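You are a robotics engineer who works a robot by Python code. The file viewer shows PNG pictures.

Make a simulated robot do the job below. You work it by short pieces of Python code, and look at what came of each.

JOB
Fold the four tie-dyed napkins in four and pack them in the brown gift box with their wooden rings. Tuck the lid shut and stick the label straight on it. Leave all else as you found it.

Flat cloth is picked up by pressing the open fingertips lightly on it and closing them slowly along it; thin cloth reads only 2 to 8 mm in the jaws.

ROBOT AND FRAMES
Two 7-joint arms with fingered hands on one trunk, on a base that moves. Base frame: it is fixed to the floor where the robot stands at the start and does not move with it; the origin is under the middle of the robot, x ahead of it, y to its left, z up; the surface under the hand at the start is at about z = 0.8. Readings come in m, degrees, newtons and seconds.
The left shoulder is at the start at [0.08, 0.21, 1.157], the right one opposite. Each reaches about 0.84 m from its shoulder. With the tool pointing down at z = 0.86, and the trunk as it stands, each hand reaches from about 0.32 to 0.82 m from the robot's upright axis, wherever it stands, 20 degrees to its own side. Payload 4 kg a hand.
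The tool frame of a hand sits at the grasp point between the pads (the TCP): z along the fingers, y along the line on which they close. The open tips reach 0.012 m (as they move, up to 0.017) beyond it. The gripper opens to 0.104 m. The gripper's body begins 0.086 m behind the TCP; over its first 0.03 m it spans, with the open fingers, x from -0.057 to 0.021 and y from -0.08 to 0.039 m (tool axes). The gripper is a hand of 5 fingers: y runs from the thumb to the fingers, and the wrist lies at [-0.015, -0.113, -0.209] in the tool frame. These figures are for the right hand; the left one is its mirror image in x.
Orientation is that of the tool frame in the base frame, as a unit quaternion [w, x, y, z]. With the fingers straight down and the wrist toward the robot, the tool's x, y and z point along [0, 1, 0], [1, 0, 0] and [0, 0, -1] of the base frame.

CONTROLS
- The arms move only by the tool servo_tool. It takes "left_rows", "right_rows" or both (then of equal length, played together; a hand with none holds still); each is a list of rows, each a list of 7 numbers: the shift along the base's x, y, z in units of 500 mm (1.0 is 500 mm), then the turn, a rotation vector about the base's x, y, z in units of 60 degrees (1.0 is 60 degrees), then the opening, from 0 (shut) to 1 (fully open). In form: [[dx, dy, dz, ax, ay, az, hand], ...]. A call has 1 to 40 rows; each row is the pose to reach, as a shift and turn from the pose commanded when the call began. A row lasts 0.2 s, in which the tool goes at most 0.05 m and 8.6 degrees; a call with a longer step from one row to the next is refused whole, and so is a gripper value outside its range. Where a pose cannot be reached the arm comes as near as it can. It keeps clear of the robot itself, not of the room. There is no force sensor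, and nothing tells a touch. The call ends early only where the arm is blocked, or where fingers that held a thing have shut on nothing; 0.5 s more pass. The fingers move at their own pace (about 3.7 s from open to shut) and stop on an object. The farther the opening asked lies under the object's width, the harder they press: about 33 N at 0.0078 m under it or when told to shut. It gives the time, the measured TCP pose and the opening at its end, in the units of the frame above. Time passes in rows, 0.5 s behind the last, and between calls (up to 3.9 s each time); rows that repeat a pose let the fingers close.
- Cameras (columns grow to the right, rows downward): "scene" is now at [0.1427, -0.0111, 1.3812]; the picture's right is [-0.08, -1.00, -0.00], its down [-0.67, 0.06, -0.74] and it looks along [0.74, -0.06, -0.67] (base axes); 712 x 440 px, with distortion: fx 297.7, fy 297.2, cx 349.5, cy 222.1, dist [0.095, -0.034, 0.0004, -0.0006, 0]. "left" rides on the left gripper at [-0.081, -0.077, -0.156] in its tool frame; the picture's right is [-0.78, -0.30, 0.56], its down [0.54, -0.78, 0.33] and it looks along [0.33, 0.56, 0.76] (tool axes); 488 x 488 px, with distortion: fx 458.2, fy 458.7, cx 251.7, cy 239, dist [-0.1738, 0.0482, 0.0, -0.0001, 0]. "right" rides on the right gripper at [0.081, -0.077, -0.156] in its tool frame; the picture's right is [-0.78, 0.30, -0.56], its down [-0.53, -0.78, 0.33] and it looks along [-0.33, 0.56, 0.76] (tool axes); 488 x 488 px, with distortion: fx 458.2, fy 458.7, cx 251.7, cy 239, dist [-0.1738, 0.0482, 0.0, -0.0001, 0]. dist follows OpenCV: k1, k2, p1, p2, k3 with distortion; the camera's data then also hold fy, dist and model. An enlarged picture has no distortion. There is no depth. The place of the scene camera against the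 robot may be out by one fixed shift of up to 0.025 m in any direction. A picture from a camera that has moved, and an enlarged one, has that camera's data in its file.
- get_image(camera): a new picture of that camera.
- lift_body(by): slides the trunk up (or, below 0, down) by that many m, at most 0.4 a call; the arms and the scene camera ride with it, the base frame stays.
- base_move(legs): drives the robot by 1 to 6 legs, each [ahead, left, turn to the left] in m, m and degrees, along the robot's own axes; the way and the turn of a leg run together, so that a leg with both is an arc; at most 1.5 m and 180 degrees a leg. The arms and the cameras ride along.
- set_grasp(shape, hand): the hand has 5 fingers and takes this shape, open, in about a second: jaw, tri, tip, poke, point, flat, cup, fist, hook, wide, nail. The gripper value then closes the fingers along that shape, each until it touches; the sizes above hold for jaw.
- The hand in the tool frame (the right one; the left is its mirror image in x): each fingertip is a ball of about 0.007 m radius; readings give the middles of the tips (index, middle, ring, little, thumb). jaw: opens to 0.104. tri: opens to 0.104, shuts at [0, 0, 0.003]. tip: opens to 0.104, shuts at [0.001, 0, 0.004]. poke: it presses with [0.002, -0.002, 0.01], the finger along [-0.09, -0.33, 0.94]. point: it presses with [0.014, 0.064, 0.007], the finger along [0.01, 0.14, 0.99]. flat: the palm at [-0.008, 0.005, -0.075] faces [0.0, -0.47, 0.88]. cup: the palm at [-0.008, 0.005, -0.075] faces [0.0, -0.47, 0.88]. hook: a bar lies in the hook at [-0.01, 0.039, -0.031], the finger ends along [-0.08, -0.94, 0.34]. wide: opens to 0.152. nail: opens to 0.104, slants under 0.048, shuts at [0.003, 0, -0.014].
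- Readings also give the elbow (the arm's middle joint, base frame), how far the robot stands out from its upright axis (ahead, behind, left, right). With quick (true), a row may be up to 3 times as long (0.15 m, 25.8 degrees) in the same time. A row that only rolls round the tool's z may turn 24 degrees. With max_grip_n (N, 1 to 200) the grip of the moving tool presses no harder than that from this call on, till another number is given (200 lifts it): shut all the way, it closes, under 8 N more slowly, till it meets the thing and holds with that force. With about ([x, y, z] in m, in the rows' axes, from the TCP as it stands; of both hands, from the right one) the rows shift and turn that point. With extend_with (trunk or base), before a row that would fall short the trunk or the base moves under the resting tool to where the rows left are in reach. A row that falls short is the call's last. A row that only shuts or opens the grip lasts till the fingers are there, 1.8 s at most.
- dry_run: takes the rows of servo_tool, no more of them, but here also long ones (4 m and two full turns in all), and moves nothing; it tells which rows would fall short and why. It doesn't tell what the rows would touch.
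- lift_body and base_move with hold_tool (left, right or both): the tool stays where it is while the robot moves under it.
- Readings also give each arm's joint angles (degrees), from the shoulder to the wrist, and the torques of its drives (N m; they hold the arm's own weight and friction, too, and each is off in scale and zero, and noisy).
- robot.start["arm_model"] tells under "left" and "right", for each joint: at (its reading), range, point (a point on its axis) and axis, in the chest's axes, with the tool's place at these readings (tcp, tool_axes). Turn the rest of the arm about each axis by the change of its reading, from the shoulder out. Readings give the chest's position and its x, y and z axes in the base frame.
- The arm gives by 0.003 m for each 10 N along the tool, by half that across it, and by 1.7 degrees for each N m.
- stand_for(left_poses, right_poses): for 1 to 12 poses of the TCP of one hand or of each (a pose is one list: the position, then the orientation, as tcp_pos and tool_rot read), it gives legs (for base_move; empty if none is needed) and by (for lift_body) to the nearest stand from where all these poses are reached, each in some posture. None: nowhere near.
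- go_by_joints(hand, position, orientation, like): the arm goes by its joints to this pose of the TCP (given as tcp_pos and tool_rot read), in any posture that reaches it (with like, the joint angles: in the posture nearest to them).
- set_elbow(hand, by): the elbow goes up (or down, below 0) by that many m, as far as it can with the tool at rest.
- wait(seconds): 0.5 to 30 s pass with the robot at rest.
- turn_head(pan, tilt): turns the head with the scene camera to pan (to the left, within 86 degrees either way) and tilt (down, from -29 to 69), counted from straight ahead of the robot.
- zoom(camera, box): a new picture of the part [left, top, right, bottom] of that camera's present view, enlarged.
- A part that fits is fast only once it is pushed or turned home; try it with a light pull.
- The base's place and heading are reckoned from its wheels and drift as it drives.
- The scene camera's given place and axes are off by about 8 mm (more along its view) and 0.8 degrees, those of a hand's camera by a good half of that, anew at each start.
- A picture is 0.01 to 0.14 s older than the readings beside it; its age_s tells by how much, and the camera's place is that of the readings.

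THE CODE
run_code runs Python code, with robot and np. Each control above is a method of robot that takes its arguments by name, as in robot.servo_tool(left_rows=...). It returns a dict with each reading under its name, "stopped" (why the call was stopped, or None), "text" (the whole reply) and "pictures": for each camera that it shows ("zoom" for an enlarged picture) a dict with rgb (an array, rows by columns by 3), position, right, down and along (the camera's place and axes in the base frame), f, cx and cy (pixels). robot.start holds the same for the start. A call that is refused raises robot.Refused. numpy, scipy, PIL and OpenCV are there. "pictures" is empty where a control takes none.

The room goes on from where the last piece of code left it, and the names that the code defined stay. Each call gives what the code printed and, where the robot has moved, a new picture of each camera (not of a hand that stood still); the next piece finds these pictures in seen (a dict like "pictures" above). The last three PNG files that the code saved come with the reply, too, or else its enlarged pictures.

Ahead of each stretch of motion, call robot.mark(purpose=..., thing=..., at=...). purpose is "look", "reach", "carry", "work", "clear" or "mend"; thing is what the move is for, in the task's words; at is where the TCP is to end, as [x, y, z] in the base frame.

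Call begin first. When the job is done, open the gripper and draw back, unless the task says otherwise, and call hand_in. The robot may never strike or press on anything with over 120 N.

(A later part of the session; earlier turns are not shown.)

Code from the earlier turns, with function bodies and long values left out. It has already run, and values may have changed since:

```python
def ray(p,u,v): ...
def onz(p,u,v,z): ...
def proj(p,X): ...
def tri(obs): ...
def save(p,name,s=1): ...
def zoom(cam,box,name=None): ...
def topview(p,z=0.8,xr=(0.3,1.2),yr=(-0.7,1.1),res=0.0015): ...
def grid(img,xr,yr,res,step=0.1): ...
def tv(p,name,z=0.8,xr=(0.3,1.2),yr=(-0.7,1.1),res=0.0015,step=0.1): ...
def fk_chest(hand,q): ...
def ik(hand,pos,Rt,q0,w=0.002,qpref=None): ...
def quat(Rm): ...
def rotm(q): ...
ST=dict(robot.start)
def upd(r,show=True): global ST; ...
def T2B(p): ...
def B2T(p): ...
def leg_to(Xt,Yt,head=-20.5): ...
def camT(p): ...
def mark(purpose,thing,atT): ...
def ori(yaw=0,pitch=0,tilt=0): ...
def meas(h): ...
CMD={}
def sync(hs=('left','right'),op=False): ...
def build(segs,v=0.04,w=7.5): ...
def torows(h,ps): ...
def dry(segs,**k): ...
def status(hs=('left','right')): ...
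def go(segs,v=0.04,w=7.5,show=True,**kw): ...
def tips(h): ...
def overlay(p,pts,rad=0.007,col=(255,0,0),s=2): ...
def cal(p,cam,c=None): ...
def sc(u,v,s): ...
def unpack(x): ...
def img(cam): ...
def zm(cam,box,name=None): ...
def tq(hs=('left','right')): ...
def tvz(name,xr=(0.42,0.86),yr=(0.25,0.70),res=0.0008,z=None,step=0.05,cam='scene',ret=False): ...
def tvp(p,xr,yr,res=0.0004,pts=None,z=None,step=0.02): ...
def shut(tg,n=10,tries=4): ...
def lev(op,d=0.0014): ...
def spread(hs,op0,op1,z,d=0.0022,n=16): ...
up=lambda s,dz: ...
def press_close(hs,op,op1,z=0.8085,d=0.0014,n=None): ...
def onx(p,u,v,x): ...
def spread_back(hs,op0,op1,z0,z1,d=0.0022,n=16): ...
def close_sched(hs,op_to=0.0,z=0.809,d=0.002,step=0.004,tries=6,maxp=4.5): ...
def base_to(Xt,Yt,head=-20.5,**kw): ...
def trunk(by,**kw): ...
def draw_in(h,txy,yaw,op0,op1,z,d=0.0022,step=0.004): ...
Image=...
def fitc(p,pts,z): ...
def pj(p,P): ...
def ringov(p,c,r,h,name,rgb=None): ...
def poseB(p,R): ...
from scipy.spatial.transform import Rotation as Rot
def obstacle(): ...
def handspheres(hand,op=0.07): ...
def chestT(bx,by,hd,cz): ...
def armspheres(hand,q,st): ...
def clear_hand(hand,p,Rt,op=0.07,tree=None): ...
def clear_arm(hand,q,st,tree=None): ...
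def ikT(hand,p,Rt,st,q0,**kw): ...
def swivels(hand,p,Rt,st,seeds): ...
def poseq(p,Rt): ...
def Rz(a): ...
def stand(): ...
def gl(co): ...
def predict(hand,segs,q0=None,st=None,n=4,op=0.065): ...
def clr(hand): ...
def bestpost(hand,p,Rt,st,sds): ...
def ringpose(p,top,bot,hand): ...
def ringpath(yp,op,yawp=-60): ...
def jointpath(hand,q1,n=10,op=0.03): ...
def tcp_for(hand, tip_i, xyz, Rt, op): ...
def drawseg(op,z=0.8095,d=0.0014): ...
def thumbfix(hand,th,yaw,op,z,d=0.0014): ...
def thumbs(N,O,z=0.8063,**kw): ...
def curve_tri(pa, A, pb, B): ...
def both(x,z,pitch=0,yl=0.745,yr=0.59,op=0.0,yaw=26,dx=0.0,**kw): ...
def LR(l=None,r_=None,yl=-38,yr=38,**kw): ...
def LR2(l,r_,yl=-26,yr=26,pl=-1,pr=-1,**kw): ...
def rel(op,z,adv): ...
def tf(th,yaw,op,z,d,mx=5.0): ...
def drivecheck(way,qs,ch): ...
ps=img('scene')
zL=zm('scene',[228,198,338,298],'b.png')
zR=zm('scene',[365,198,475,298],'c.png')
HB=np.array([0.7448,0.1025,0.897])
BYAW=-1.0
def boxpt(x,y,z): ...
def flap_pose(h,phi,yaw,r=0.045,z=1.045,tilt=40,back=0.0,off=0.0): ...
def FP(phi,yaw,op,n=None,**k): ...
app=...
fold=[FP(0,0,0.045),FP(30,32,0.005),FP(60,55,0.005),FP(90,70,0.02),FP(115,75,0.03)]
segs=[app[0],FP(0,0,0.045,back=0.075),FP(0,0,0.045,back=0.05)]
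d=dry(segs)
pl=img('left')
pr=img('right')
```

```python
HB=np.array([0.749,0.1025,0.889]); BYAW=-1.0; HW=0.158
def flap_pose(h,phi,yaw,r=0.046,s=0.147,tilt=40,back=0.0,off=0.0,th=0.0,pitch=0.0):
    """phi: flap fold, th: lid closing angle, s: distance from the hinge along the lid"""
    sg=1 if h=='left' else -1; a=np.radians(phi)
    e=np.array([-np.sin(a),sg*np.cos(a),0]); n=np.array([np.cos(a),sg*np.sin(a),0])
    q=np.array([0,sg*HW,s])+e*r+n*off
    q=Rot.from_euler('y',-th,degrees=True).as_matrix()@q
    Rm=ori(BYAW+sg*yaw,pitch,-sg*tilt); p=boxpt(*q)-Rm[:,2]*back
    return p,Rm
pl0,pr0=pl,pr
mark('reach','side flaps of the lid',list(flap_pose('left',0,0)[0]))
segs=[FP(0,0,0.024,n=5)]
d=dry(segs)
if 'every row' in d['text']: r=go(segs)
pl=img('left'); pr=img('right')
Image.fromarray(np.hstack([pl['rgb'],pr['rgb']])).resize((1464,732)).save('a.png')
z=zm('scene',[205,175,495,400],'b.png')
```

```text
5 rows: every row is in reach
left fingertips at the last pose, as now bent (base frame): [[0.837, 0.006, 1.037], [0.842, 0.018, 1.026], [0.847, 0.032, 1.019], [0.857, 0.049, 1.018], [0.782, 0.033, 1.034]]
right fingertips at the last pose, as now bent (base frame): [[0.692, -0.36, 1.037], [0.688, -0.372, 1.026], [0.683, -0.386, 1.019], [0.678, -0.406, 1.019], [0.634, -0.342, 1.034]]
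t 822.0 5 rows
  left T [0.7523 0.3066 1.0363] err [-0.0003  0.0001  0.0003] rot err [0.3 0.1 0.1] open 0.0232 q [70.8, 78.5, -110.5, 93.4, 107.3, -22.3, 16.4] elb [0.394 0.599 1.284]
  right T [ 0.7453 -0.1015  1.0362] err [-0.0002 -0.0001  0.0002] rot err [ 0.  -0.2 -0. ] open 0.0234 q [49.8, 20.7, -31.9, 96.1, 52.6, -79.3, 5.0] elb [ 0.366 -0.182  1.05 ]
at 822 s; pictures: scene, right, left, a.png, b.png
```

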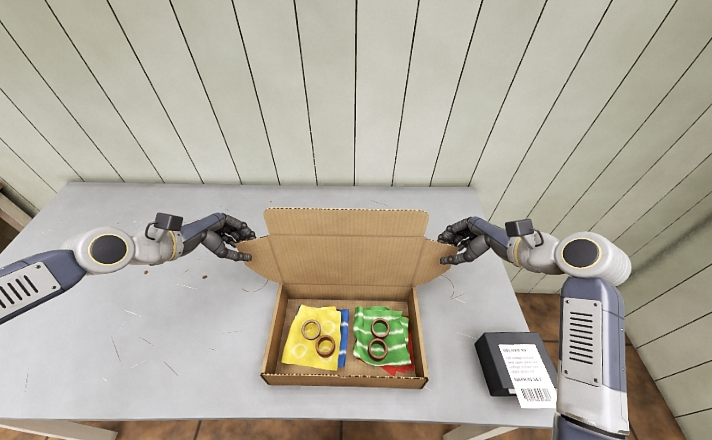

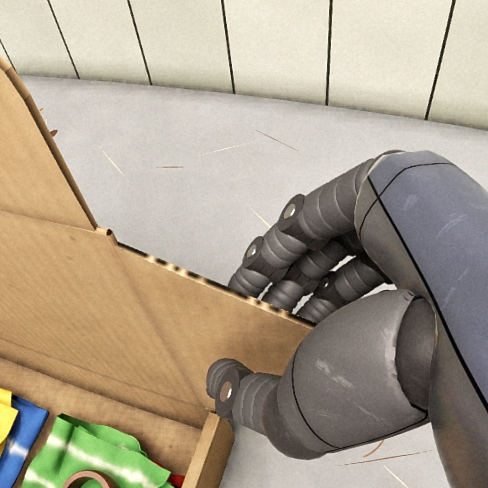

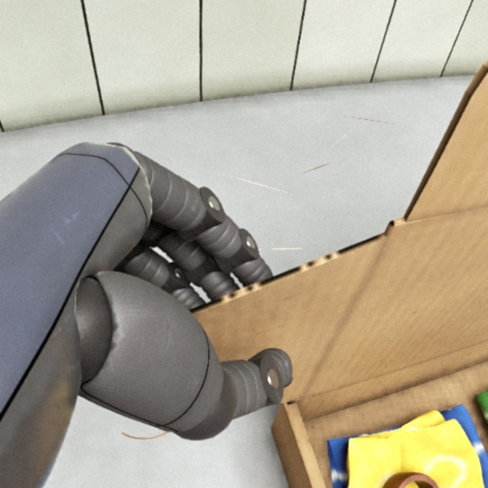

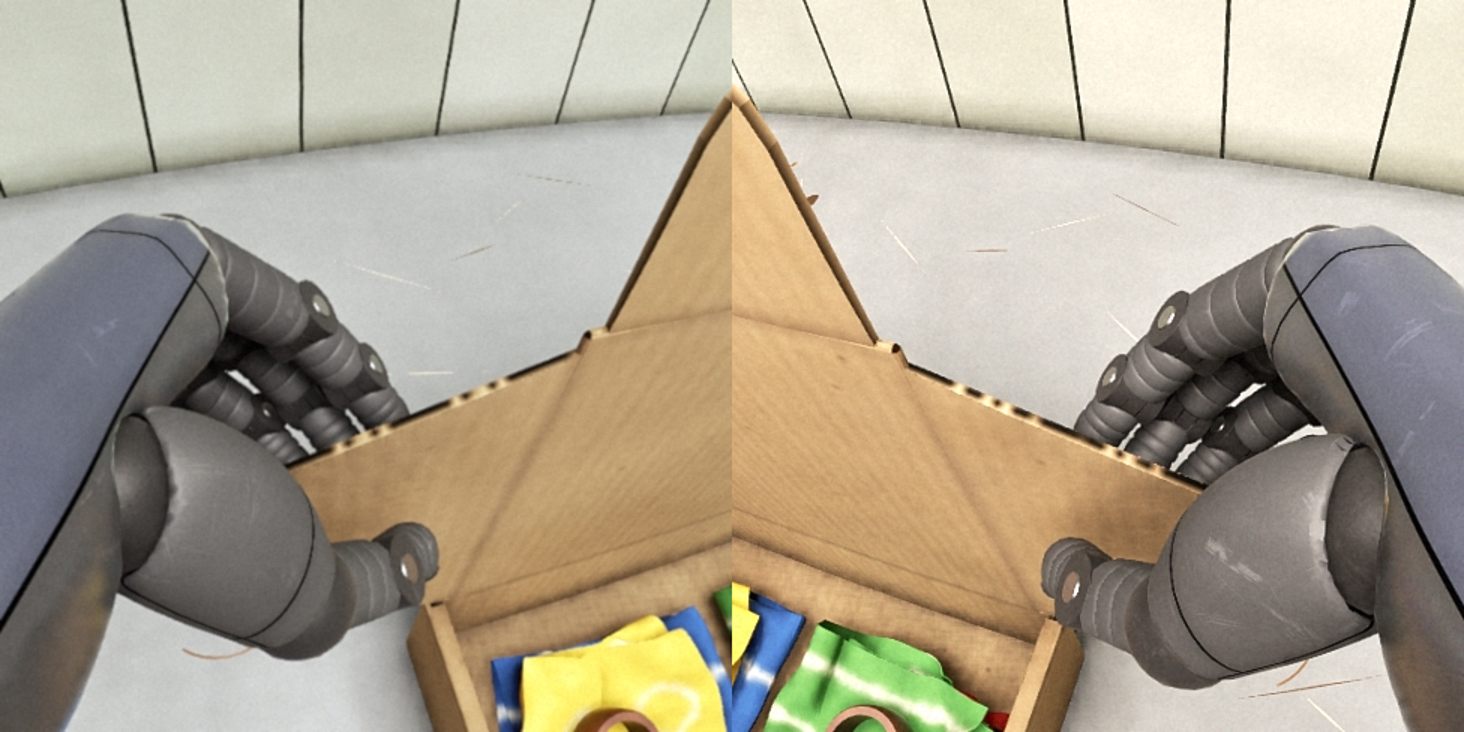

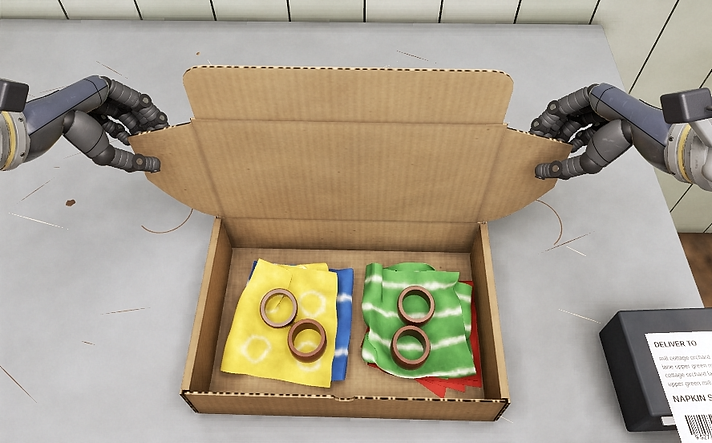

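```python
print('L root',tri([(pl0,404,276),(pl,385.5,234.5)]),tri([(pl,385.5,234.5),(zL,283,166)]))
print('R root',tri([(pr0,100,284),(pr,117,243)]),tri([(pr,117,243),(zR,384,178)]))
mark('work','side flaps: fold inward',list(flap_pose('left',35,38)[0]))
segs=[FP(0,2,0.005,n=4)]+[FP(p,p+4,0.005,n=1) for p in (4,9,14,19,24,29,35)]
d=dry(segs)
if 'every row' in d['text']: r=go(segs,max_grip_n=8)
pl=img('left'); pr=img('right')
Image.fromarray(np.hstack([pl['rgb'],pr['rgb']])).resize((1464,732)).save('a.png')
z=zm('scene',[205,175,495,400],'b.png')
```

```text
L root (array([0.7515, 0.2613, 1.0811]), [0.0001, 0.0001]) (array([0.7519, 0.2608, 1.0808]), [0.0002, 0.0002])
R root (array([ 0.7452, -0.0578,  1.0811]), [0.0003, 0.0003]) (array([ 0.7466, -0.0565,  1.0801]), [0.0006, 0.0006])
11 rows: every row is in reach
left fingertips at the last pose, as now bent (base frame): [[0.805, 0.024, 1.037], [0.801, 0.037, 1.026], [0.797, 0.051, 1.019], [0.793, 0.07, 1.018], [0.766, 0.018, 1.034]]
right fingertips at the last pose, as now bent (base frame): [[0.657, -0.351, 1.037], [0.645, -0.358, 1.026], [0.633, -0.366, 1.019], [0.616, -0.378, 1.019], [0.633, -0.32, 1.034]]
t 825.1 11 rows
  left T [0.7267 0.3019 1.037 ] err [0.0007 0.0033 0.001 ] rot err [ 0.2 -0.2  0.5] open 0.0076 q [84.6, 44.5, -106.6, 118.0, 10.4, -56.5, 96.0] elb [0.316 0.529 1.126]
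  right T [ 0.7189 -0.0954  1.0372] err [-0.0003 -0.0027  0.0012] rot err [-0.3 -0.4 -0.3] open 0.007 q [44.7, -4.9, -35.8, 119.9, 5.8, -63.8, 43.9] elb [ 0.278 -0.085  1.038]
at 825 s; pictures: scene, right, left, a.png, b.png
```

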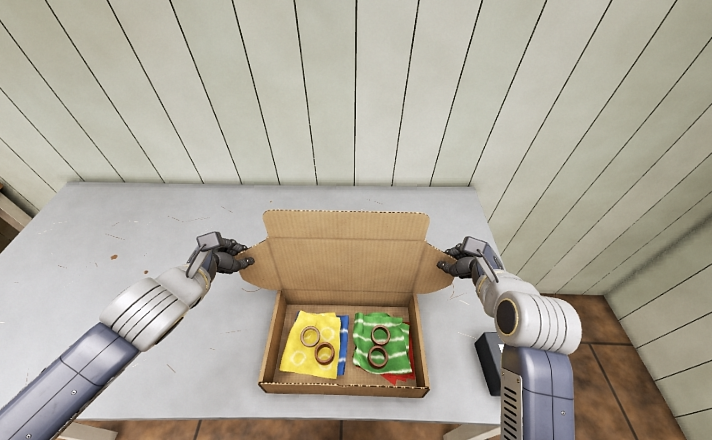

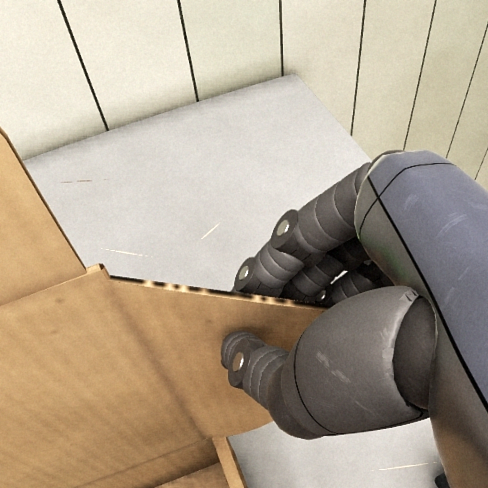

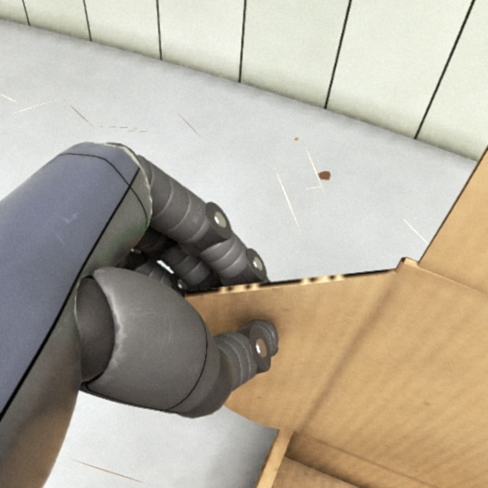

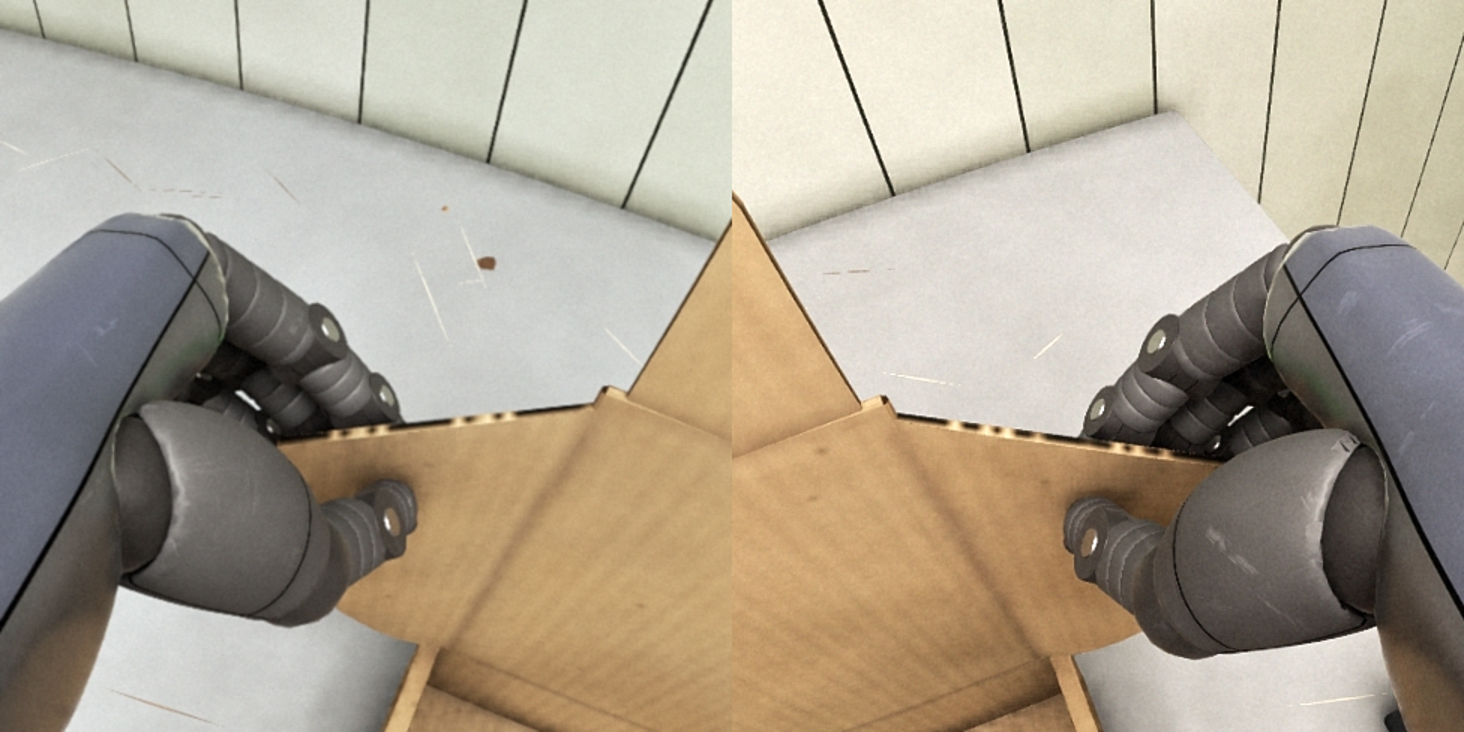

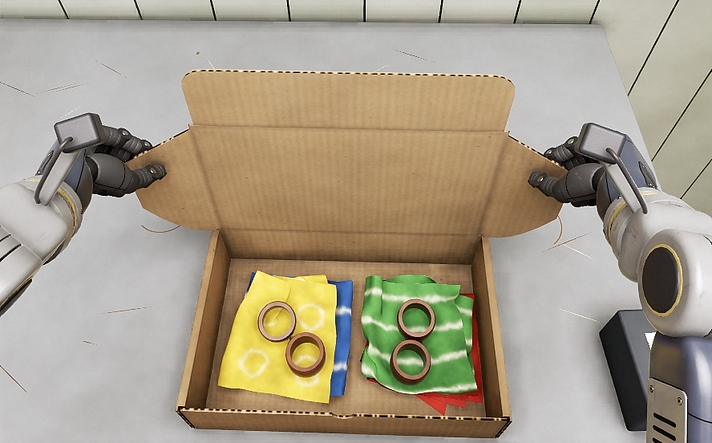

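```python
zL2=zm('scene',[228,198,338,298]); zR2=zm('scene',[365,198,475,298]); zF=zm('scene',[245,330,445,410],'c.png')
Image.fromarray(np.vstack([zL2['rgb'],zR2['rgb']])).save('a.png')
hl=zm('left',[230,200,488,488]); hr=zm('right',[0,200,270,488])
Image.fromarray(np.hstack([hl['rgb'],hr['rgb']])).save('b.png')
print(ST['chest position'],ST['left_joint torques'] if 'left_joint torques' in ST else [k for k in ST])
```

```text
[0.2593, 0.0144, 1.3359] [-0.65, 3.14, 1.71, 9.56, 0.13, 1.79, 0.09]
at 825 s; pictures: c.png, a.png, b.png
```

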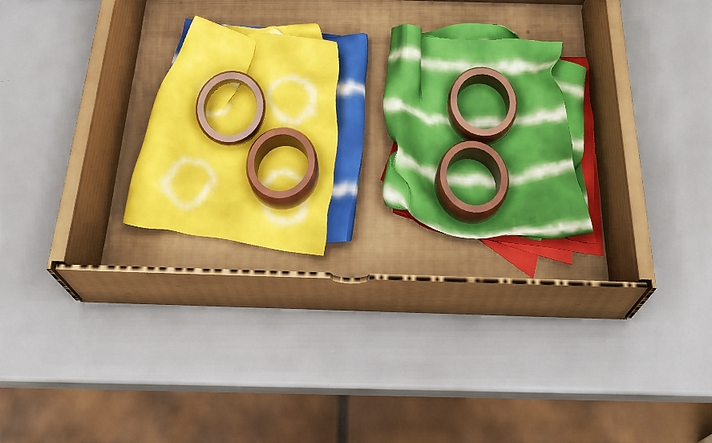

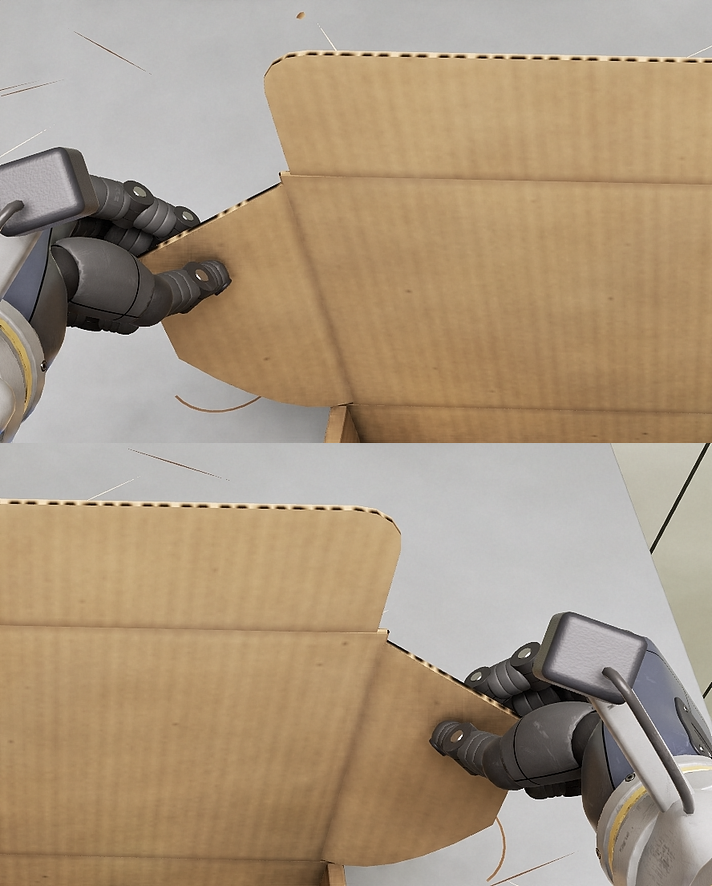

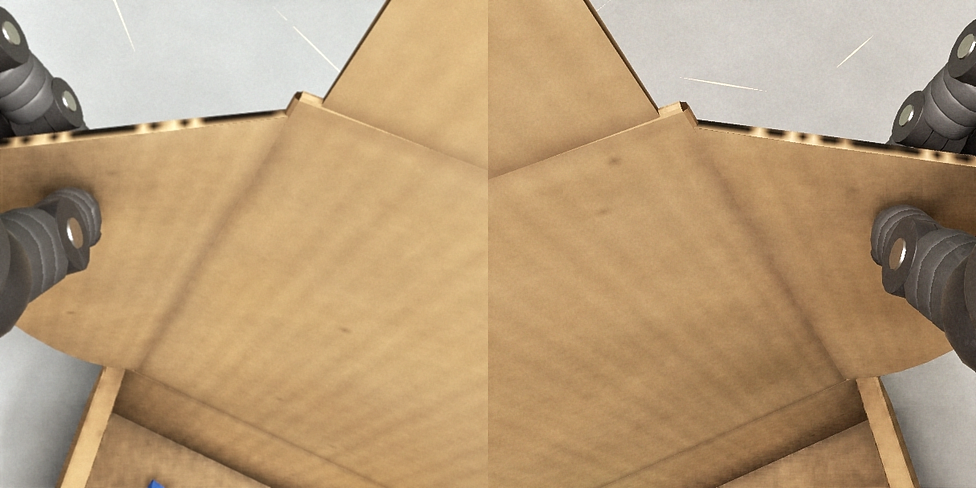

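```python
print('L root',tri([(hl,287,112),(zL2,280,183)]))
print('L hinge',tri([(hl,125,369),(zL2,348,404)]))
print('R root',tri([(hr,696-488,122),(zR2,387,640-443)]))
print('R hinge',tri([(hr,857-488,378),(zR2,327,863-443)]))
print('L thumb',np.round(tips('left'),4)); print('R',np.round(tips('right'),4))
for nm,uv,z in (('FL top',(49,264),0.889),('FR top',(655,286),0.889),('FL bot',(78,301),0.8012),('FR bot',(629,319),0.8012)):
    print(nm,np.round(onz(zF,*uv,z),4))
# flap low corner
print(pj(zL2,[boxpt(0,0.229,0.084)]) if False else '')
for x in (0.69,0.70,0.71,0.72): print(x,np.round(onx(zL2,178,357,x),4),np.round(onx(zR2,495,823-443,x),4))
```

```text
L root (array([0.74  , 0.2595, 1.083 ]), [0.0007, 0.0007])
L hinge (array([0.7333, 0.2626, 0.8878]), [0.0012, 0.0012])
R root (array([ 0.7346, -0.0553,  1.0818]), [0.0008, 0.0008])
R hinge (array([ 0.7246, -0.0587,  0.8902]), [0.0005, 0.0005])
L thumb [[0.7361 0.3014 1.0386]
 [0.7312 0.3141 1.0279]
 [0.7247 0.3264 1.0185]
 [0.708  0.339  1.0183]
 [0.7214 0.2973 1.0362]]
R [[ 0.7278 -0.0949  1.0394]
 [ 0.7232 -0.1068  1.0283]
 [ 0.7162 -0.1201  1.019 ]
 [ 0.6979 -0.1312  1.0192]
 [ 0.7143 -0.0903  1.0342]]
FL top [0.5343 0.275  0.889 ]
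FR top [ 0.525  -0.0624  0.889 ]
FL bot [0.5332 0.2767 0.8012]
FR bot [ 0.5251 -0.0639  0.8012]

0.69 [0.69   0.3112 1.0174] [ 0.69   -0.1149  0.9997]
0.7 [0.7    0.3183 0.9997] [ 0.7    -0.1217  0.9815]
0.71 [0.71   0.3254 0.9821] [ 0.71   -0.1286  0.9633]
0.72 [0.72   0.3325 0.9645] [ 0.72   -0.1354  0.9451]
at 825 s; pictures: none, as the robot has not moved
```

```python
for k in ST: print(k,ST[k])
print(r['text'][:1500])
```

```text
'cy': 222.1, 'fy': 297.2, 'dist': array([ 0.095 , -0.034 ,  0.0004, -0.0006,  0.    ]), 'model': 'radial', 'age_s': 0.075, 'rgb': array([[[195, 193, 176],
        [195, 192, 176],
        [199, 196, 180],
        ...,
        [183, 181, 165],
        [182, 179, 163],
        [183, 179, 164]],

       [[196, 193, 177],
        [197, 194, 178],
        [198, 195, 180],
        ...,
        [184, 181, 165],
        [184, 181, 165],
        [183, 179, 163]],

       [[197, 193, 178],
        [197, 193, 177],
        [197, 193, 178],
        ...,
        [183, 179, 163],
        [183, 180, 164],
        [182, 178, 162]],

       ...,

       [[194, 157, 119],
        [188, 149, 112],
        [182, 144, 110],
        ...,
        [133, 137, 160],
        [132, 137, 160],
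        [131, 135, 157]],

       [[188, 150, 114],
        [182, 143, 107],
        [172, 134, 101],
        ...,
        [132, 136, 159],
        [132, 135, 158],
        [134, 138, 159]],

       [[180, 142, 106],
        [172, 135,  99],
        [160, 124,  93],
        ...,
        [132, 136, 159],
        [129, 133, 156],
        [132, 136, 157]]], shape=(440, 712, 3), dtype=uint8)}, 'right': {'position': array([ 0.3458, -0.1883,  1.0962]), 'right': array([ 0.2959, -0.7762,  0.5568]), 'down': array([-0.7774, -0.5344, -0.3319]), 'along': array([ 0.5552, -0.3347, -0.7615]), 'f': 458.2, 'cx': 251.7, 'cy': 239.0, 'fy': 458.7, 'dist': array([-0.1738,  0.0482,  0.    , -0.0001,  0.    ]), 'model': 'radial', 'age_s': 0.08, 'rgb': array([[[184, 140,  93],
        [172, 132,  83],
        [255, 229, 179],
        ...,
        [235, 200, 144],
        [239, 200, 145],
        [242, 204, 147]],

       [[198, 154, 106],
        [158, 119,  72],
        [231, 195, 149],
        ...,
        [234, 196, 141],
        [237, 199, 144],
        [239, 200, 146]],

       [[213, 171, 120],
        [163, 125,  77],
        [213, 176, 129],
        ...,
        [238, 194, 142],
        [240, 200, 144],
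        [246, 208, 151]],

       ...,

       [[118,  87,  59],
        [123,  91,  64],
        [125,  95,  70],
        ...,
        [ 49,  35,  26],
        [ 47,  34,  23],
        [ 50,  36,  24]],

       [[119,  86,  59],
        [125,  92,  65],
        [127,  95,  70],
        ...,
        [ 49,  35,  26],
        [ 45,  30,  20],
        [ 49,  37,  23]],

       [[124,  93,  65],
        [120,  89,  62],
        [123,  92,  64],
        ...,
        [ 50,  35,  26],
        [ 46,  34,  21],
        [ 48,  35,  24]]], shape=(488, 488, 3), dtype=uint8)}, 'left': {'position': array([0.4196, 0.0078, 1.1637]), 'right': array([-0.2969, -0.7757, -0.5569]), 'down': array([-0.7779,  0.5347, -0.33  ]), 'along': array([ 0.5537,  0.3353, -0.7622]), 'f': 458.2, 'cx': 251.7, 'cy': 239.0, 'fy': 458.7, 'dist': array([-0.1738,  0.0482,  0.    , -0.0001,  0.    ]), 'model': 'radial', 'age_s': 0.074, 'rgb': array([[[212, 217, 197],
        [211, 215, 197],
        [213, 215, 197],
        ...,
        [200, 161, 112],
        [201, 161, 111],
        [203, 162, 111]],

       [[213, 215, 196],
        [210, 215, 194],
        [211, 213, 194],
        ...,
        [201, 160, 109],
        [203, 163, 111],
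        [204, 165, 112]],

       [[212, 215, 196],
        [210, 212, 194],
        [213, 214, 195],
        ...,
        [198, 155, 107],
        [201, 160, 110],
        [202, 162, 111]],

       ...,

       [[ 51,  36,  29],
        [ 48,  35,  29],
        [ 44,  32,  27],
        ...,
        [190, 149, 104],
        [189, 149, 102],
        [191, 150, 103]],

       [[ 50,  35,  27],
        [ 50,  36,  29],
        [ 50,  36,  30],
        ...,
        [190, 148, 104],
        [191, 151, 105],
        [194, 155, 107]],

       [[ 48,  34,  26],
        [ 50,  37,  30],
        [ 50,  38,  31],
        ...,
        [191, 149, 106],
        [191, 151, 104],
        [193, 154, 107]]], shape=(488, 488, 3), dtype=uint8)}}
arm_model {'left': {'at': [-59.27, 64.84, 52.23, 106.93, -52.4, -97.82, -23.78], 'range': [[-107.0, 107.0], [-66.0, 124.0], [-147.0, 147.0], [2.0, 147.0], [-164.0, 164.0], [-115.0, 115.0], [-172.0, 172.0]], 'point': [[0.0774, 0.2116, 0.07], [0.0776, 0.2115, 0.0], [0.1193, 0.1414, -0.0381], [0.2004, -0.0257, -0.1381], [0.2483, 0.0266, -0.0703], [0.3791, 0.1081, 0.0633], [0.4214, 0.108, 0.0075]], 'axis': [[-0.0021, 0.0013, 1.0], [-0.8595, -0.5111, -0.0011], [-0.4635, 0.7785, 0.4232], [-0.3562, -0.601, 0.7155], [-0.6412, -0.3998, -0.655], [0.3211, -0.915, 0.2441], [-0.6032, 0.0011, 0.7976]], 'slides': [False, False, False, False, False, False, False], 'tcp': [0.493, 0.0928, -0.1457], 'tool_axes': [[0.0005, 1.0, -0.001], [1.0, -0.0005, 0.0017], [0.0017, -0.001, -1.0]]}, 'right': {'at': [72.58, 49.22, -66.2, 125.64, 42.86, -96.63, 26.27], 'range': [[-107.0, 107.0], [-66.0, 124.0], [-147.0, 147.0], [2.0, 147.0], [-164.0, 164.0], [-115.0, 115.0], [-172.0, 172.0]], 'point': [[0.0774, -0.2084, 0.0705], [0.0776, -0.2085, 0.0005], [0.0981, -0.2736, -0.0581], [0.127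, -0.4259, -0.2012], [0.1736, -0.3722, -0.1337], [0.3042, -0.2824, -0.0052], [0.3466, -0.2826, -0.061]], 'axis': [[0.0021, -0.0013, -1.0], [-0.9541, -0.2994, -0.0016], [0.2281, -0.7233, -0.6518], [-0.2076, -0.6902, 0.6932], [0.6402, 0.44, 0.6297], [0.351, -0.8967, 0.2697], [0.6049, -0.0027, -0.7963]], 'slides': [False, False, False, False, False, False, False], 'tcp': [0.4185, -0.2681, -0.214], 'tool_axes': [[0.0015, 1.0, -0.0022], [1.0, -0.0015, 0.0039], [0.0039, -0.0023, -1.0]]}}
left joints allow a turn about the tool's z of [260.0, -110.0]
right joints allow a turn about the tool's z of [100.0, -230.0]
stopped in row 4 (left hand) the held thing left the tool; the commanded pose is now the measured one
stopped in row 2 (right hand) the held thing left the tool; the commanded pose is now the measured one
stopped in row 4 (right hand) the held thing left the tool; the commanded pose is now the measured one
stopped in row 8 (right hand) the held thing left the tool; the commanded pose is now the measured one
stopped in row 3 (right hand) the held thing left the tool; the commanded pose is now the measured one
stopped in row 25 (right hand) the held thing left the tool; the commanded pose is now the measured one
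stopped in row 10 (right hand) the held thing left the tool; the commanded pose is now the measured one
stopped in row 9 (right hand) the held thing left the tool; the commanded pose is now the measured one
stopped in row 2 (left hand) the held thing left the tool; the commanded pose is now the measured one
left hand out of reach, approached as far as the arm can row 6 (row 6: joint 4 at its end (1 is at the shoulder); short by 0.008 m and 0.0 degrees)
time_s: 825.1
left_tcp_pos: [0.7864, 0.0283, 1.037]
left_tool_rot: [0.278, 0.553, 0.76, -0.199]
left_opening: 0.0076
left_shape: jaw
left_fingertips: [[-0.0058, 0.0071, 0.0028], [0.011, 0.0111, 0.0027], [0.0276, 0.0136, 0.0011], [0.0432, 0.0084, -0.0117], [0.0003, -0.007, 0.0008]]
left_joint angles: [84.6, 44.5, -106.6, 118.0, 10.4, -56.5, 96.0]
left_joint torques: [-0.65, 3.14, 1.71, 9.56, 0.13, 1.79, 0.09]
left_elbow: [0.481, 0.385, 1.126]
right_tcp_pos: [0.64, -0.3411, 1.0372]
right_tool_rot: [-0.082, 0.909, 0.238, 0.332]
right_opening: 0.007
right_shape: jaw
right_fingertips: [[0.0061, 0.0065, 0.0023], [-0.0103, 0.0106, 0.0031], [-0.0276, 0.0138, 0.0008], [-0.043, 0.007, -0.0125], [-0.0012, -0.0068, 0.0028]]
right_joint angles: [44.7, -4.9, -35.8, 119.9, 5.8, -63.8, 43.9]
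right_joint torques: [-0.81, 1.91, -3.06, 5.61, 1.21, 0.69, 0.04]
right_elbow: [0.231, -0.177, 1.038]
left joints allow a turn about the tool's z of: [260.0, -110.0]
right joints allow a turn about the tool's z of: [100.0, -230.0]
trunk travel left (down, up): [-0.711, 0.129]
robot x, y, heading: [0.2552, 0.0173, -20.4]
stands out: [0.52, 0.27, 0.5, 0.3]
chest position: [0.2593, 0.0144, 1.3359]
chest axes: [[0.9376, -0.3477, -0.0018], [0.3477, 0.9376, -0.0005], [0.0018, -0.0002, 1.0]]
head pan, tilt: [0.0, 50.1]
at 825 s; pictures: none, as the robot has not moved
```

```python
def FPx(phi,yaw,op,dx=0.0,n=1,**k):
    d=FP(phi,yaw,op,n=n,**k)
    for h in ('left','right'): d[h]=(d[h][0]+np.array([dx,0,0]),d[h][1],d[h][2])
    return d
mark('work','side flaps: fold inward',list(flap_pose('left',65,68)[0]))
segs=[FPx(p,y,0.005,dx,r=0.044) for p,y,dx in ((38,45,0.002),(43,51,0.003),(48,56,0.004),(54,61,0.004),(60,65,0.004),(66,68,0.004))]
d=dry(segs)
if 'every row' in d['text']: r=go(segs,max_grip_n=20)
print(ST['left_fingertips'],ST['right_fingertips'],ST['left_joint torques'],ST['right_joint torques'])
pl=img('left'); pr=img('right')
Image.fromarray(np.hstack([pl['rgb'],pr['rgb']])).resize((1464,732)).save('a.png')
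z=zm('scene',[205,175,495,400],'b.png')
```

```text
6 rows: every row is in reach
left fingertips at the last pose, as now bent (base frame): [[0.777, 0.011, 1.038], [0.771, 0.023, 1.027], [0.762, 0.035, 1.017], [0.744, 0.045, 1.018], [0.763, 0.006, 1.035]]
right fingertips at the last pose, as now bent (base frame): [[0.645, -0.322, 1.038], [0.633, -0.326, 1.027], [0.618, -0.329, 1.017], [0.598, -0.324, 1.018], [0.64, -0.309, 1.034]]
t 826.8 6 rows
  left T [0.7163 0.2822 1.0379] err [0.0004 0.0032 0.0019] rot err [ 0.  -0.3  0.8] open 0.0055 q [65.1, 20.9, -98.7, 117.3, -26.1, -89.0, 115.0] elb [0.343 0.422 1.057]
  right T [ 0.7092 -0.0752  1.0373] err [-0.0005 -0.0025  0.0013] rot err [-0.2 -0.3 -0.5] open 0.0042 q [34.3, -3.2, -54.5, 118.0, -40.1, -77.9, 97.5] elb [ 0.283 -0.103  1.038]
[[-0.0064, 0.0086, 0.0039], [0.0117, 0.0109, 0.0056], [0.0284, 0.0152, -0.0002], [0.0435, 0.0058, -0.0115], [-0.0008, -0.0084, 0.0021]] [[0.0065, 0.0072, 0.0026], [-0.0107, 0.0094, 0.0043], [-0.0279, 0.0145, 0.0003], [-0.0426, 0.006, -0.0128], [0.0012, -0.0081, 0.0017]] [-0.57, 1.9, 0.08, 7.96, -0.22, 1.15, 0.04] [-1.0, 3.38, -2.99, 5.66, 0.12, 1.16, -0.01]
at 827 s; pictures: scene, right, left, a.png, b.png
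```

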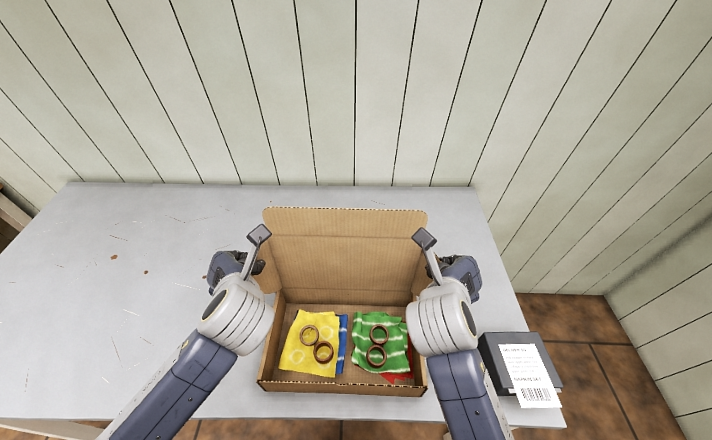

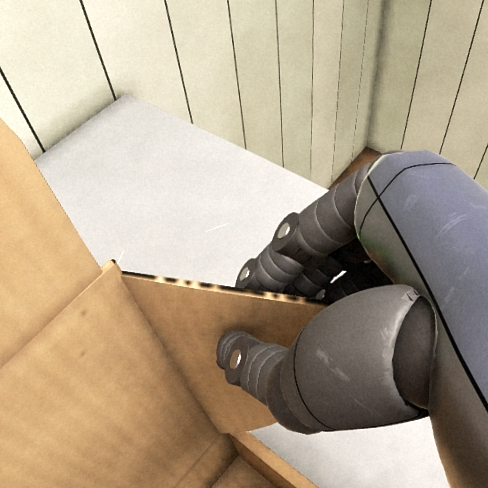

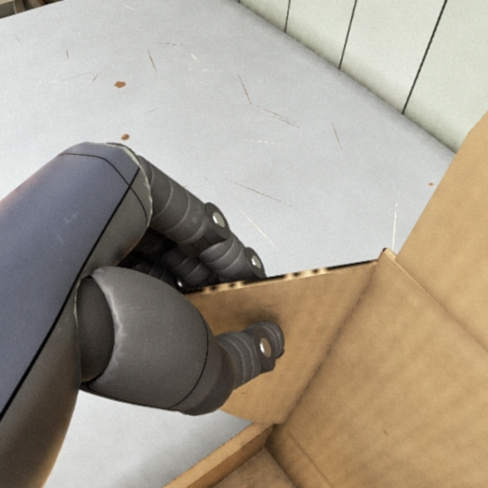

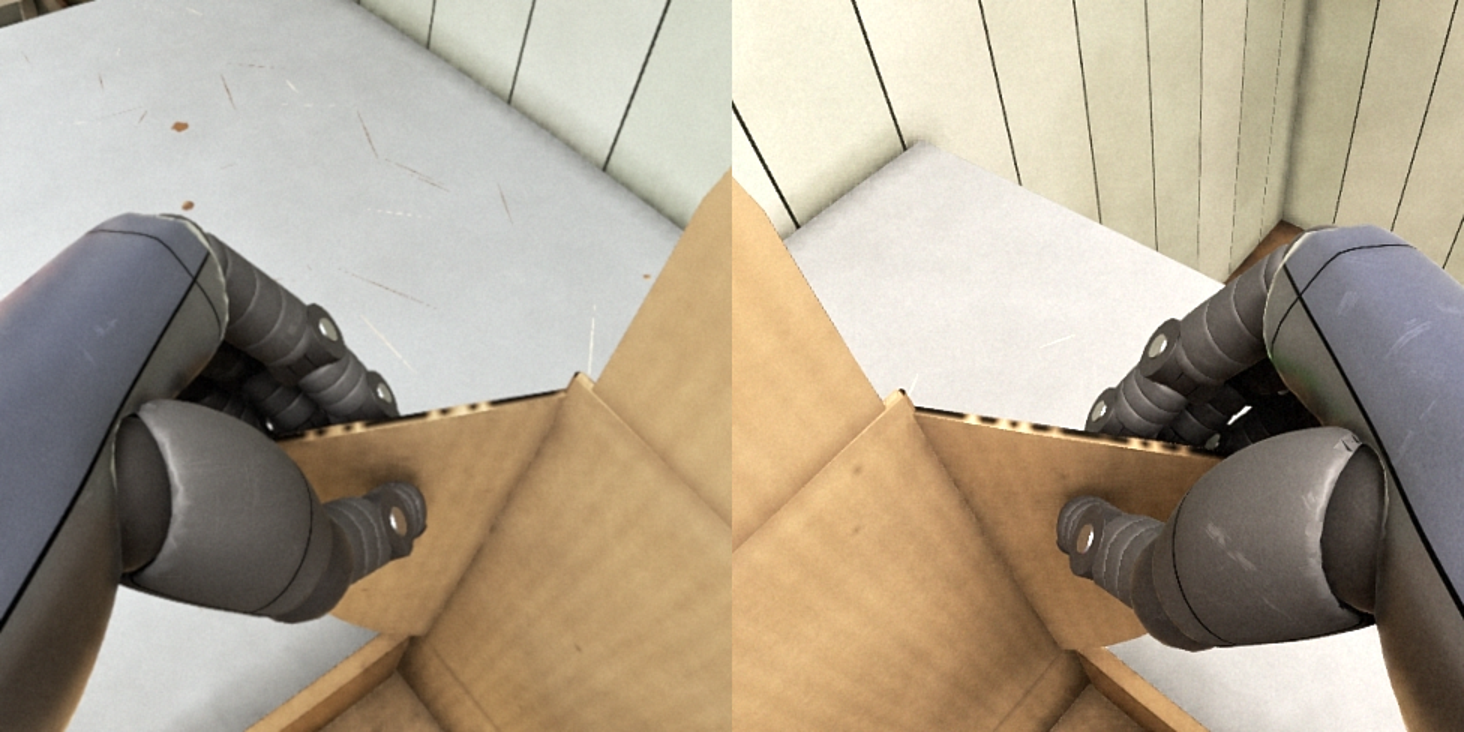

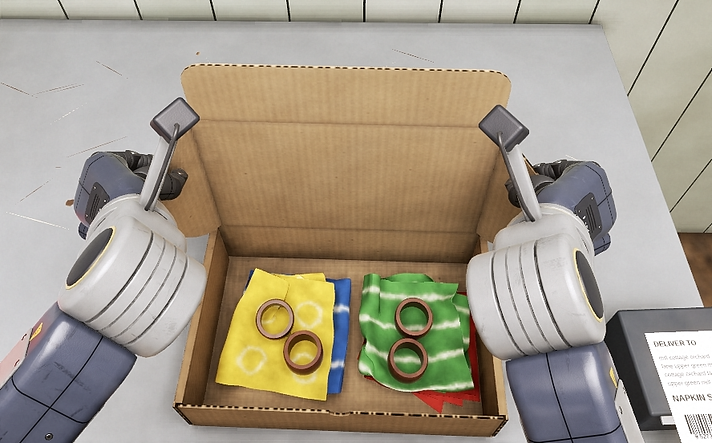

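```python
rl=onz(pl,377.5,261.5,1.081); rr=onz(pr,122,271.5,1.081); print(rl,rr)
hl_=onz(pl,272,425,0.889); hr_=onz(pr,228,433,0.889); print(hl_,hr_)
def idx_pose(h,crease,phi,yaw,op,r=0.040,z=1.039,tilt=40,n=0.009):
    sg=1 if h=='left' else -1; a=np.radians(phi)
    e=Rz(BYAW)@np.array([-np.sin(a),sg*np.cos(a),0]); nn=Rz(BYAW)@np.array([np.cos(a),sg*np.sin(a),0])
    pi=np.array([crease[0],crease[1],z])+e*r+nn*n
    Rm=ori(BYAW+sg*yaw,0,-sg*tilt)
    return pi-Rm@np.array([-sg*0.006,op/2+0.0065,0.0035]),Rm,op
for h in ('left','right'): print(h,np.round(tips(h)[0],4))
cl=(rl*0.77+hl_*0.23); cr=(rr*0.77+hr_*0.23); print(cl,cr)
for h,c_ in (('left',cl),('right',cr)):
    t=tips(h)[0]-c_; sg=1 if h=='left' else -1
    rho=np.hypot(t[0],t[1]); print(h,'rho',rho,'phi',np.degrees(np.arctan2(-t[0],sg*t[1])+np.arcsin(0.009/rho)))
```

```text
[0.747  0.2587 1.081 ] [ 0.74   -0.0516  1.081 ]
[0.7317 0.263  0.889 ] [ 0.7257 -0.0537  0.889 ]
left [0.7264 0.2874 1.0391]
right [ 0.718  -0.0796  1.0395]
[0.7434 0.2597 1.0368] [ 0.7367 -0.0521  1.0368]
left rho 0.032500136660458964 phi 47.650643568214655
right rho 0.03328355089060473 phi 50.00389457736353
at 827 s; pictures: none, as the robot has not moved
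```

```python
CR={'left':(0.7440,0.2590),'right':(0.7375,-0.0530)}
def IP(phi,yaw,op,n=1,**k):
    d={h:idx_pose(h,CR[h],phi,yaw,op,**k) for h in ('left','right')}; d['n']=n; return d
print(IP(55,68,0.005,r=0.032),CMD['left'][0],CMD['right'][0])
segs=[IP(p,y,o,r=0.032) for p,y,o in ((62,71,0.005),(70,74,0.005),(78,76,0.008),(86,76,0.012),(94,76,0.016),(102,76,0.020),(110,76,0.024),(118,76,0.026))]
for s in segs: print(np.round(s['left'][0],3),np.round(s['right'][0],3))
d=dry(segs)
mark('work','side flaps: fold inward past square',list(segs[-1]['left'][0]))
if 'every row' in d['text']: r=go(segs)
print(ST['left_fingertips'],ST['right_fingertips'],ST['left_joint torques'],ST['right_joint torques'])
pl=img('left'); pr=img('right')
Image.fromarray(np.hstack([pl['rgb'],pr['rgb']])).resize((1464,732)).save('a.png')
z=zm('scene',[205,175,495,400],'b.png')
```

```text
{'left': (array([0.7136, 0.2795, 1.0378]), array([[-0.7051,  0.3907,  0.5917],
       [ 0.2993,  0.9205, -0.2512],
       [-0.6428,  0.    , -0.766 ]]), 0.005), 'right': (array([ 0.7064, -0.0724,  1.0378]), array([[ 0.7152,  0.3584,  0.6001],
       [ 0.2745, -0.9336,  0.2304],
       [ 0.6428,  0.    , -0.766 ]]), 0.005), 'n': 1} [0.7159 0.2791 1.036 ] [ 0.7097 -0.0727  1.036 ]
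[0.711 0.276 1.038] [ 0.704 -0.069  1.038]
[0.708 0.272 1.038] [ 0.701 -0.065  1.038]
[0.706 0.267 1.038] [ 0.699 -0.059  1.038]
[0.703 0.26  1.038] [ 0.697 -0.053  1.038]
[0.701 0.254 1.038] [ 0.695 -0.047  1.038]
[0.7   0.248 1.038] [ 0.694 -0.04   1.038]
[0.699 0.241 1.038] [ 0.694 -0.033  1.038]
[0.7   0.235 1.038] [ 0.694 -0.028  1.038]
8 rows: every row is in reach
left fingertips at the last pose, as now bent (base frame): [[0.748, -0.021, 1.039], [0.739, -0.012, 1.026], [0.729, 0.0, 1.02], [0.708, 0.005, 1.019], [0.734, -0.032, 1.037]]
right fingertips at the last pose, as now bent (base frame): [[0.646, -0.278, 1.04], [0.633, -0.278, 1.028], [0.618, -0.28, 1.019], [0.598, -0.269, 1.02], [0.643, -0.261, 1.037]]
t 828.9 8 rows
  left T [0.6992 0.2376 1.0392] err [-0.0006  0.0022  0.0014] rot err [-0.1  0.1  1. ] open 0.026 q [35.3, 18.3, -81.6, 112.9, -34.7, -104.2, 124.6] elb [0.378 0.383 1.05 ]
  right T [ 0.6936 -0.029   1.0387] err [-0.0005 -0.0011  0.0009] rot err [-0.2 -0.4 -0.2] open 0.0274 q [24.8, 8.9, -66.6, 113.0, -44.0, -99.9, 119.0] elb [ 0.343 -0.139  1.039]
[[-0.0061, 0.0198, 0.0035], [0.0106, 0.0204, 0.0045], [0.027, 0.0202, 0.0007], [0.0435, 0.0217, -0.0119], [0.0003, -0.0211, 0.003]] [[0.0064, 0.0216, 0.0038], [-0.0107, 0.0203, 0.0032], [-0.0273, 0.0168, -0.0007], [-0.0419, 0.0269, -0.0123], [-0.0001, -0.0206, 0.003]] [-0.63, 3.34, 0.27, 7.54, -0.39, 1.01, -0.12] [-0.28, 4.52, -1.45, 5.71, -0.6, 1.12, -0.07]
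at 829 s; pictures: scene, right, left, a.png, b.png
```

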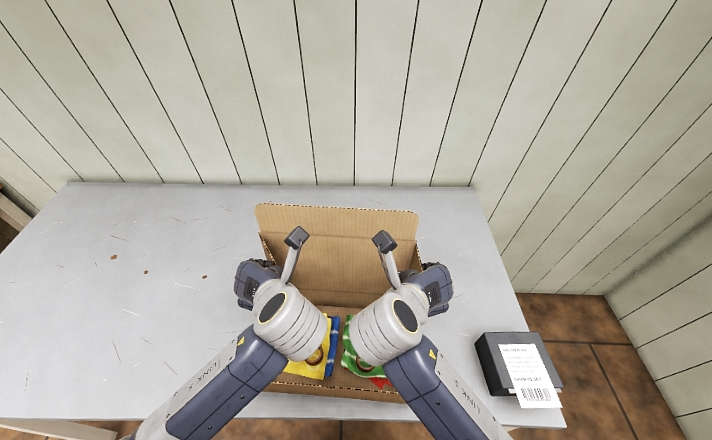

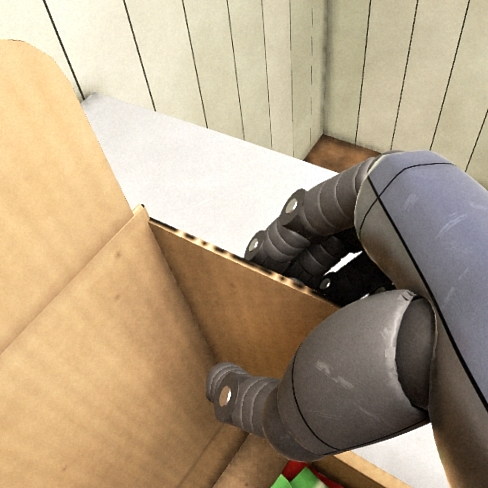

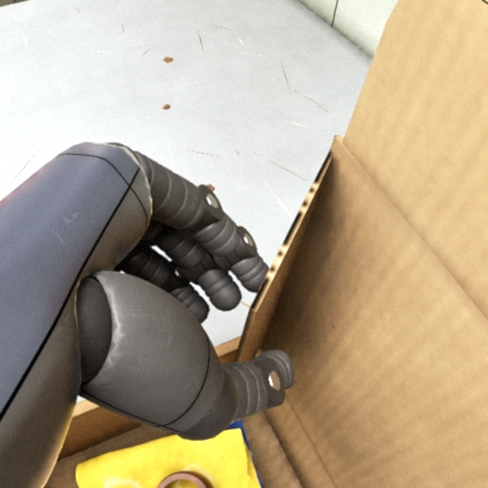

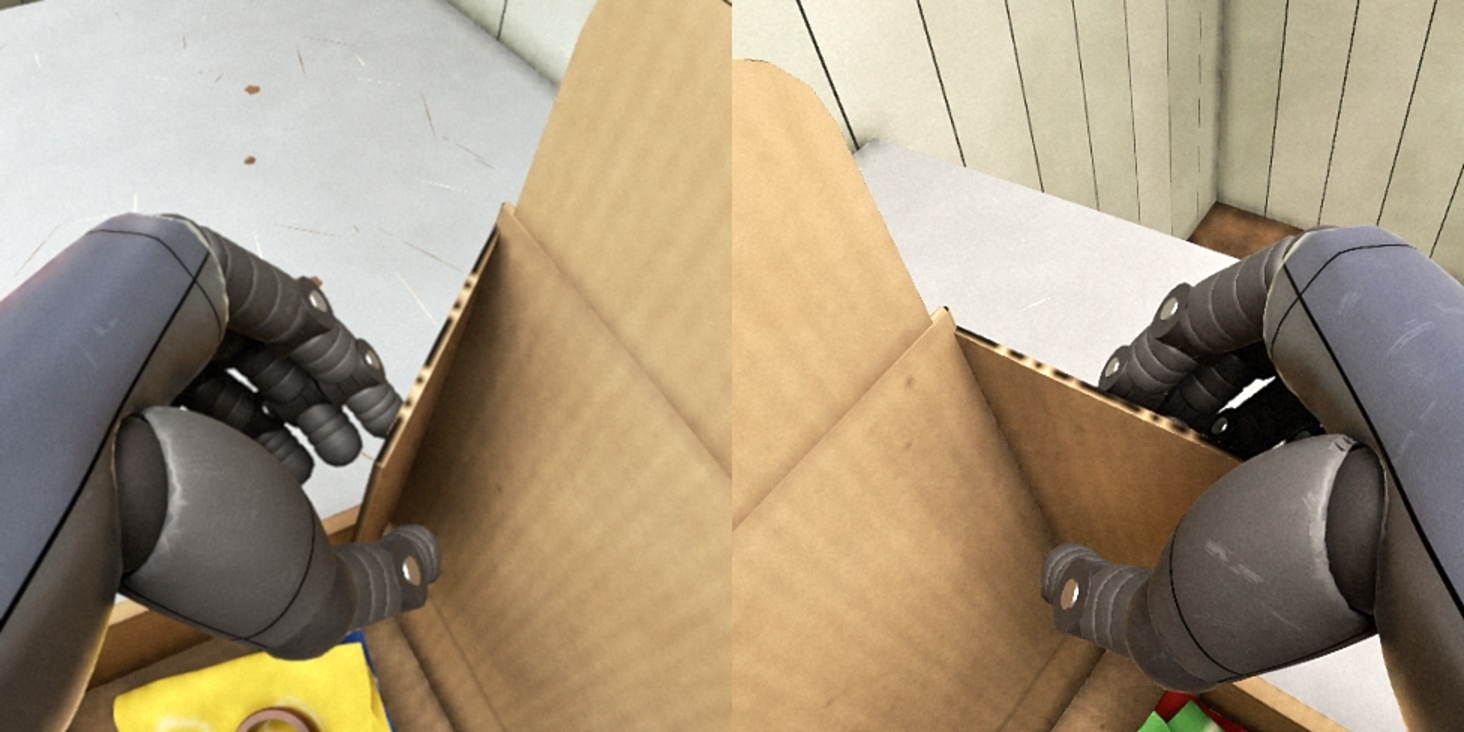

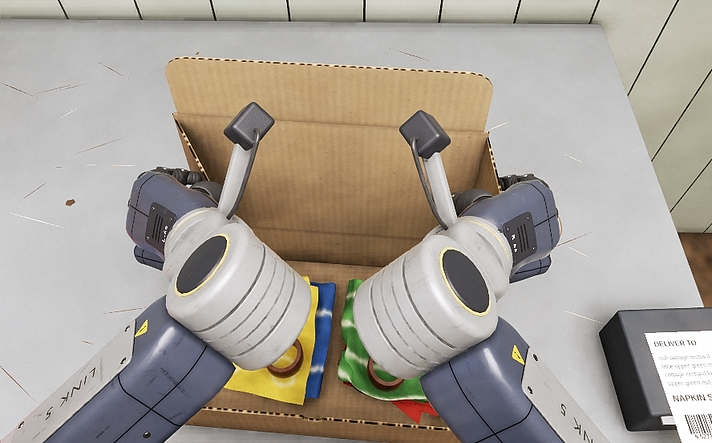

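```python
zs=zm('scene',[235,190,455,330],'a.png'); zF=zm('scene',[245,330,445,410],'c.png')
hl=zm('left',[150,100,450,400]); hr=zm('right',[60,160,388,488])
Image.fromarray(np.hstack([hl['rgb'],hr['rgb']])).save('b.png')
```

```text
at 829 s; pictures: a.png, c.png, b.png
```

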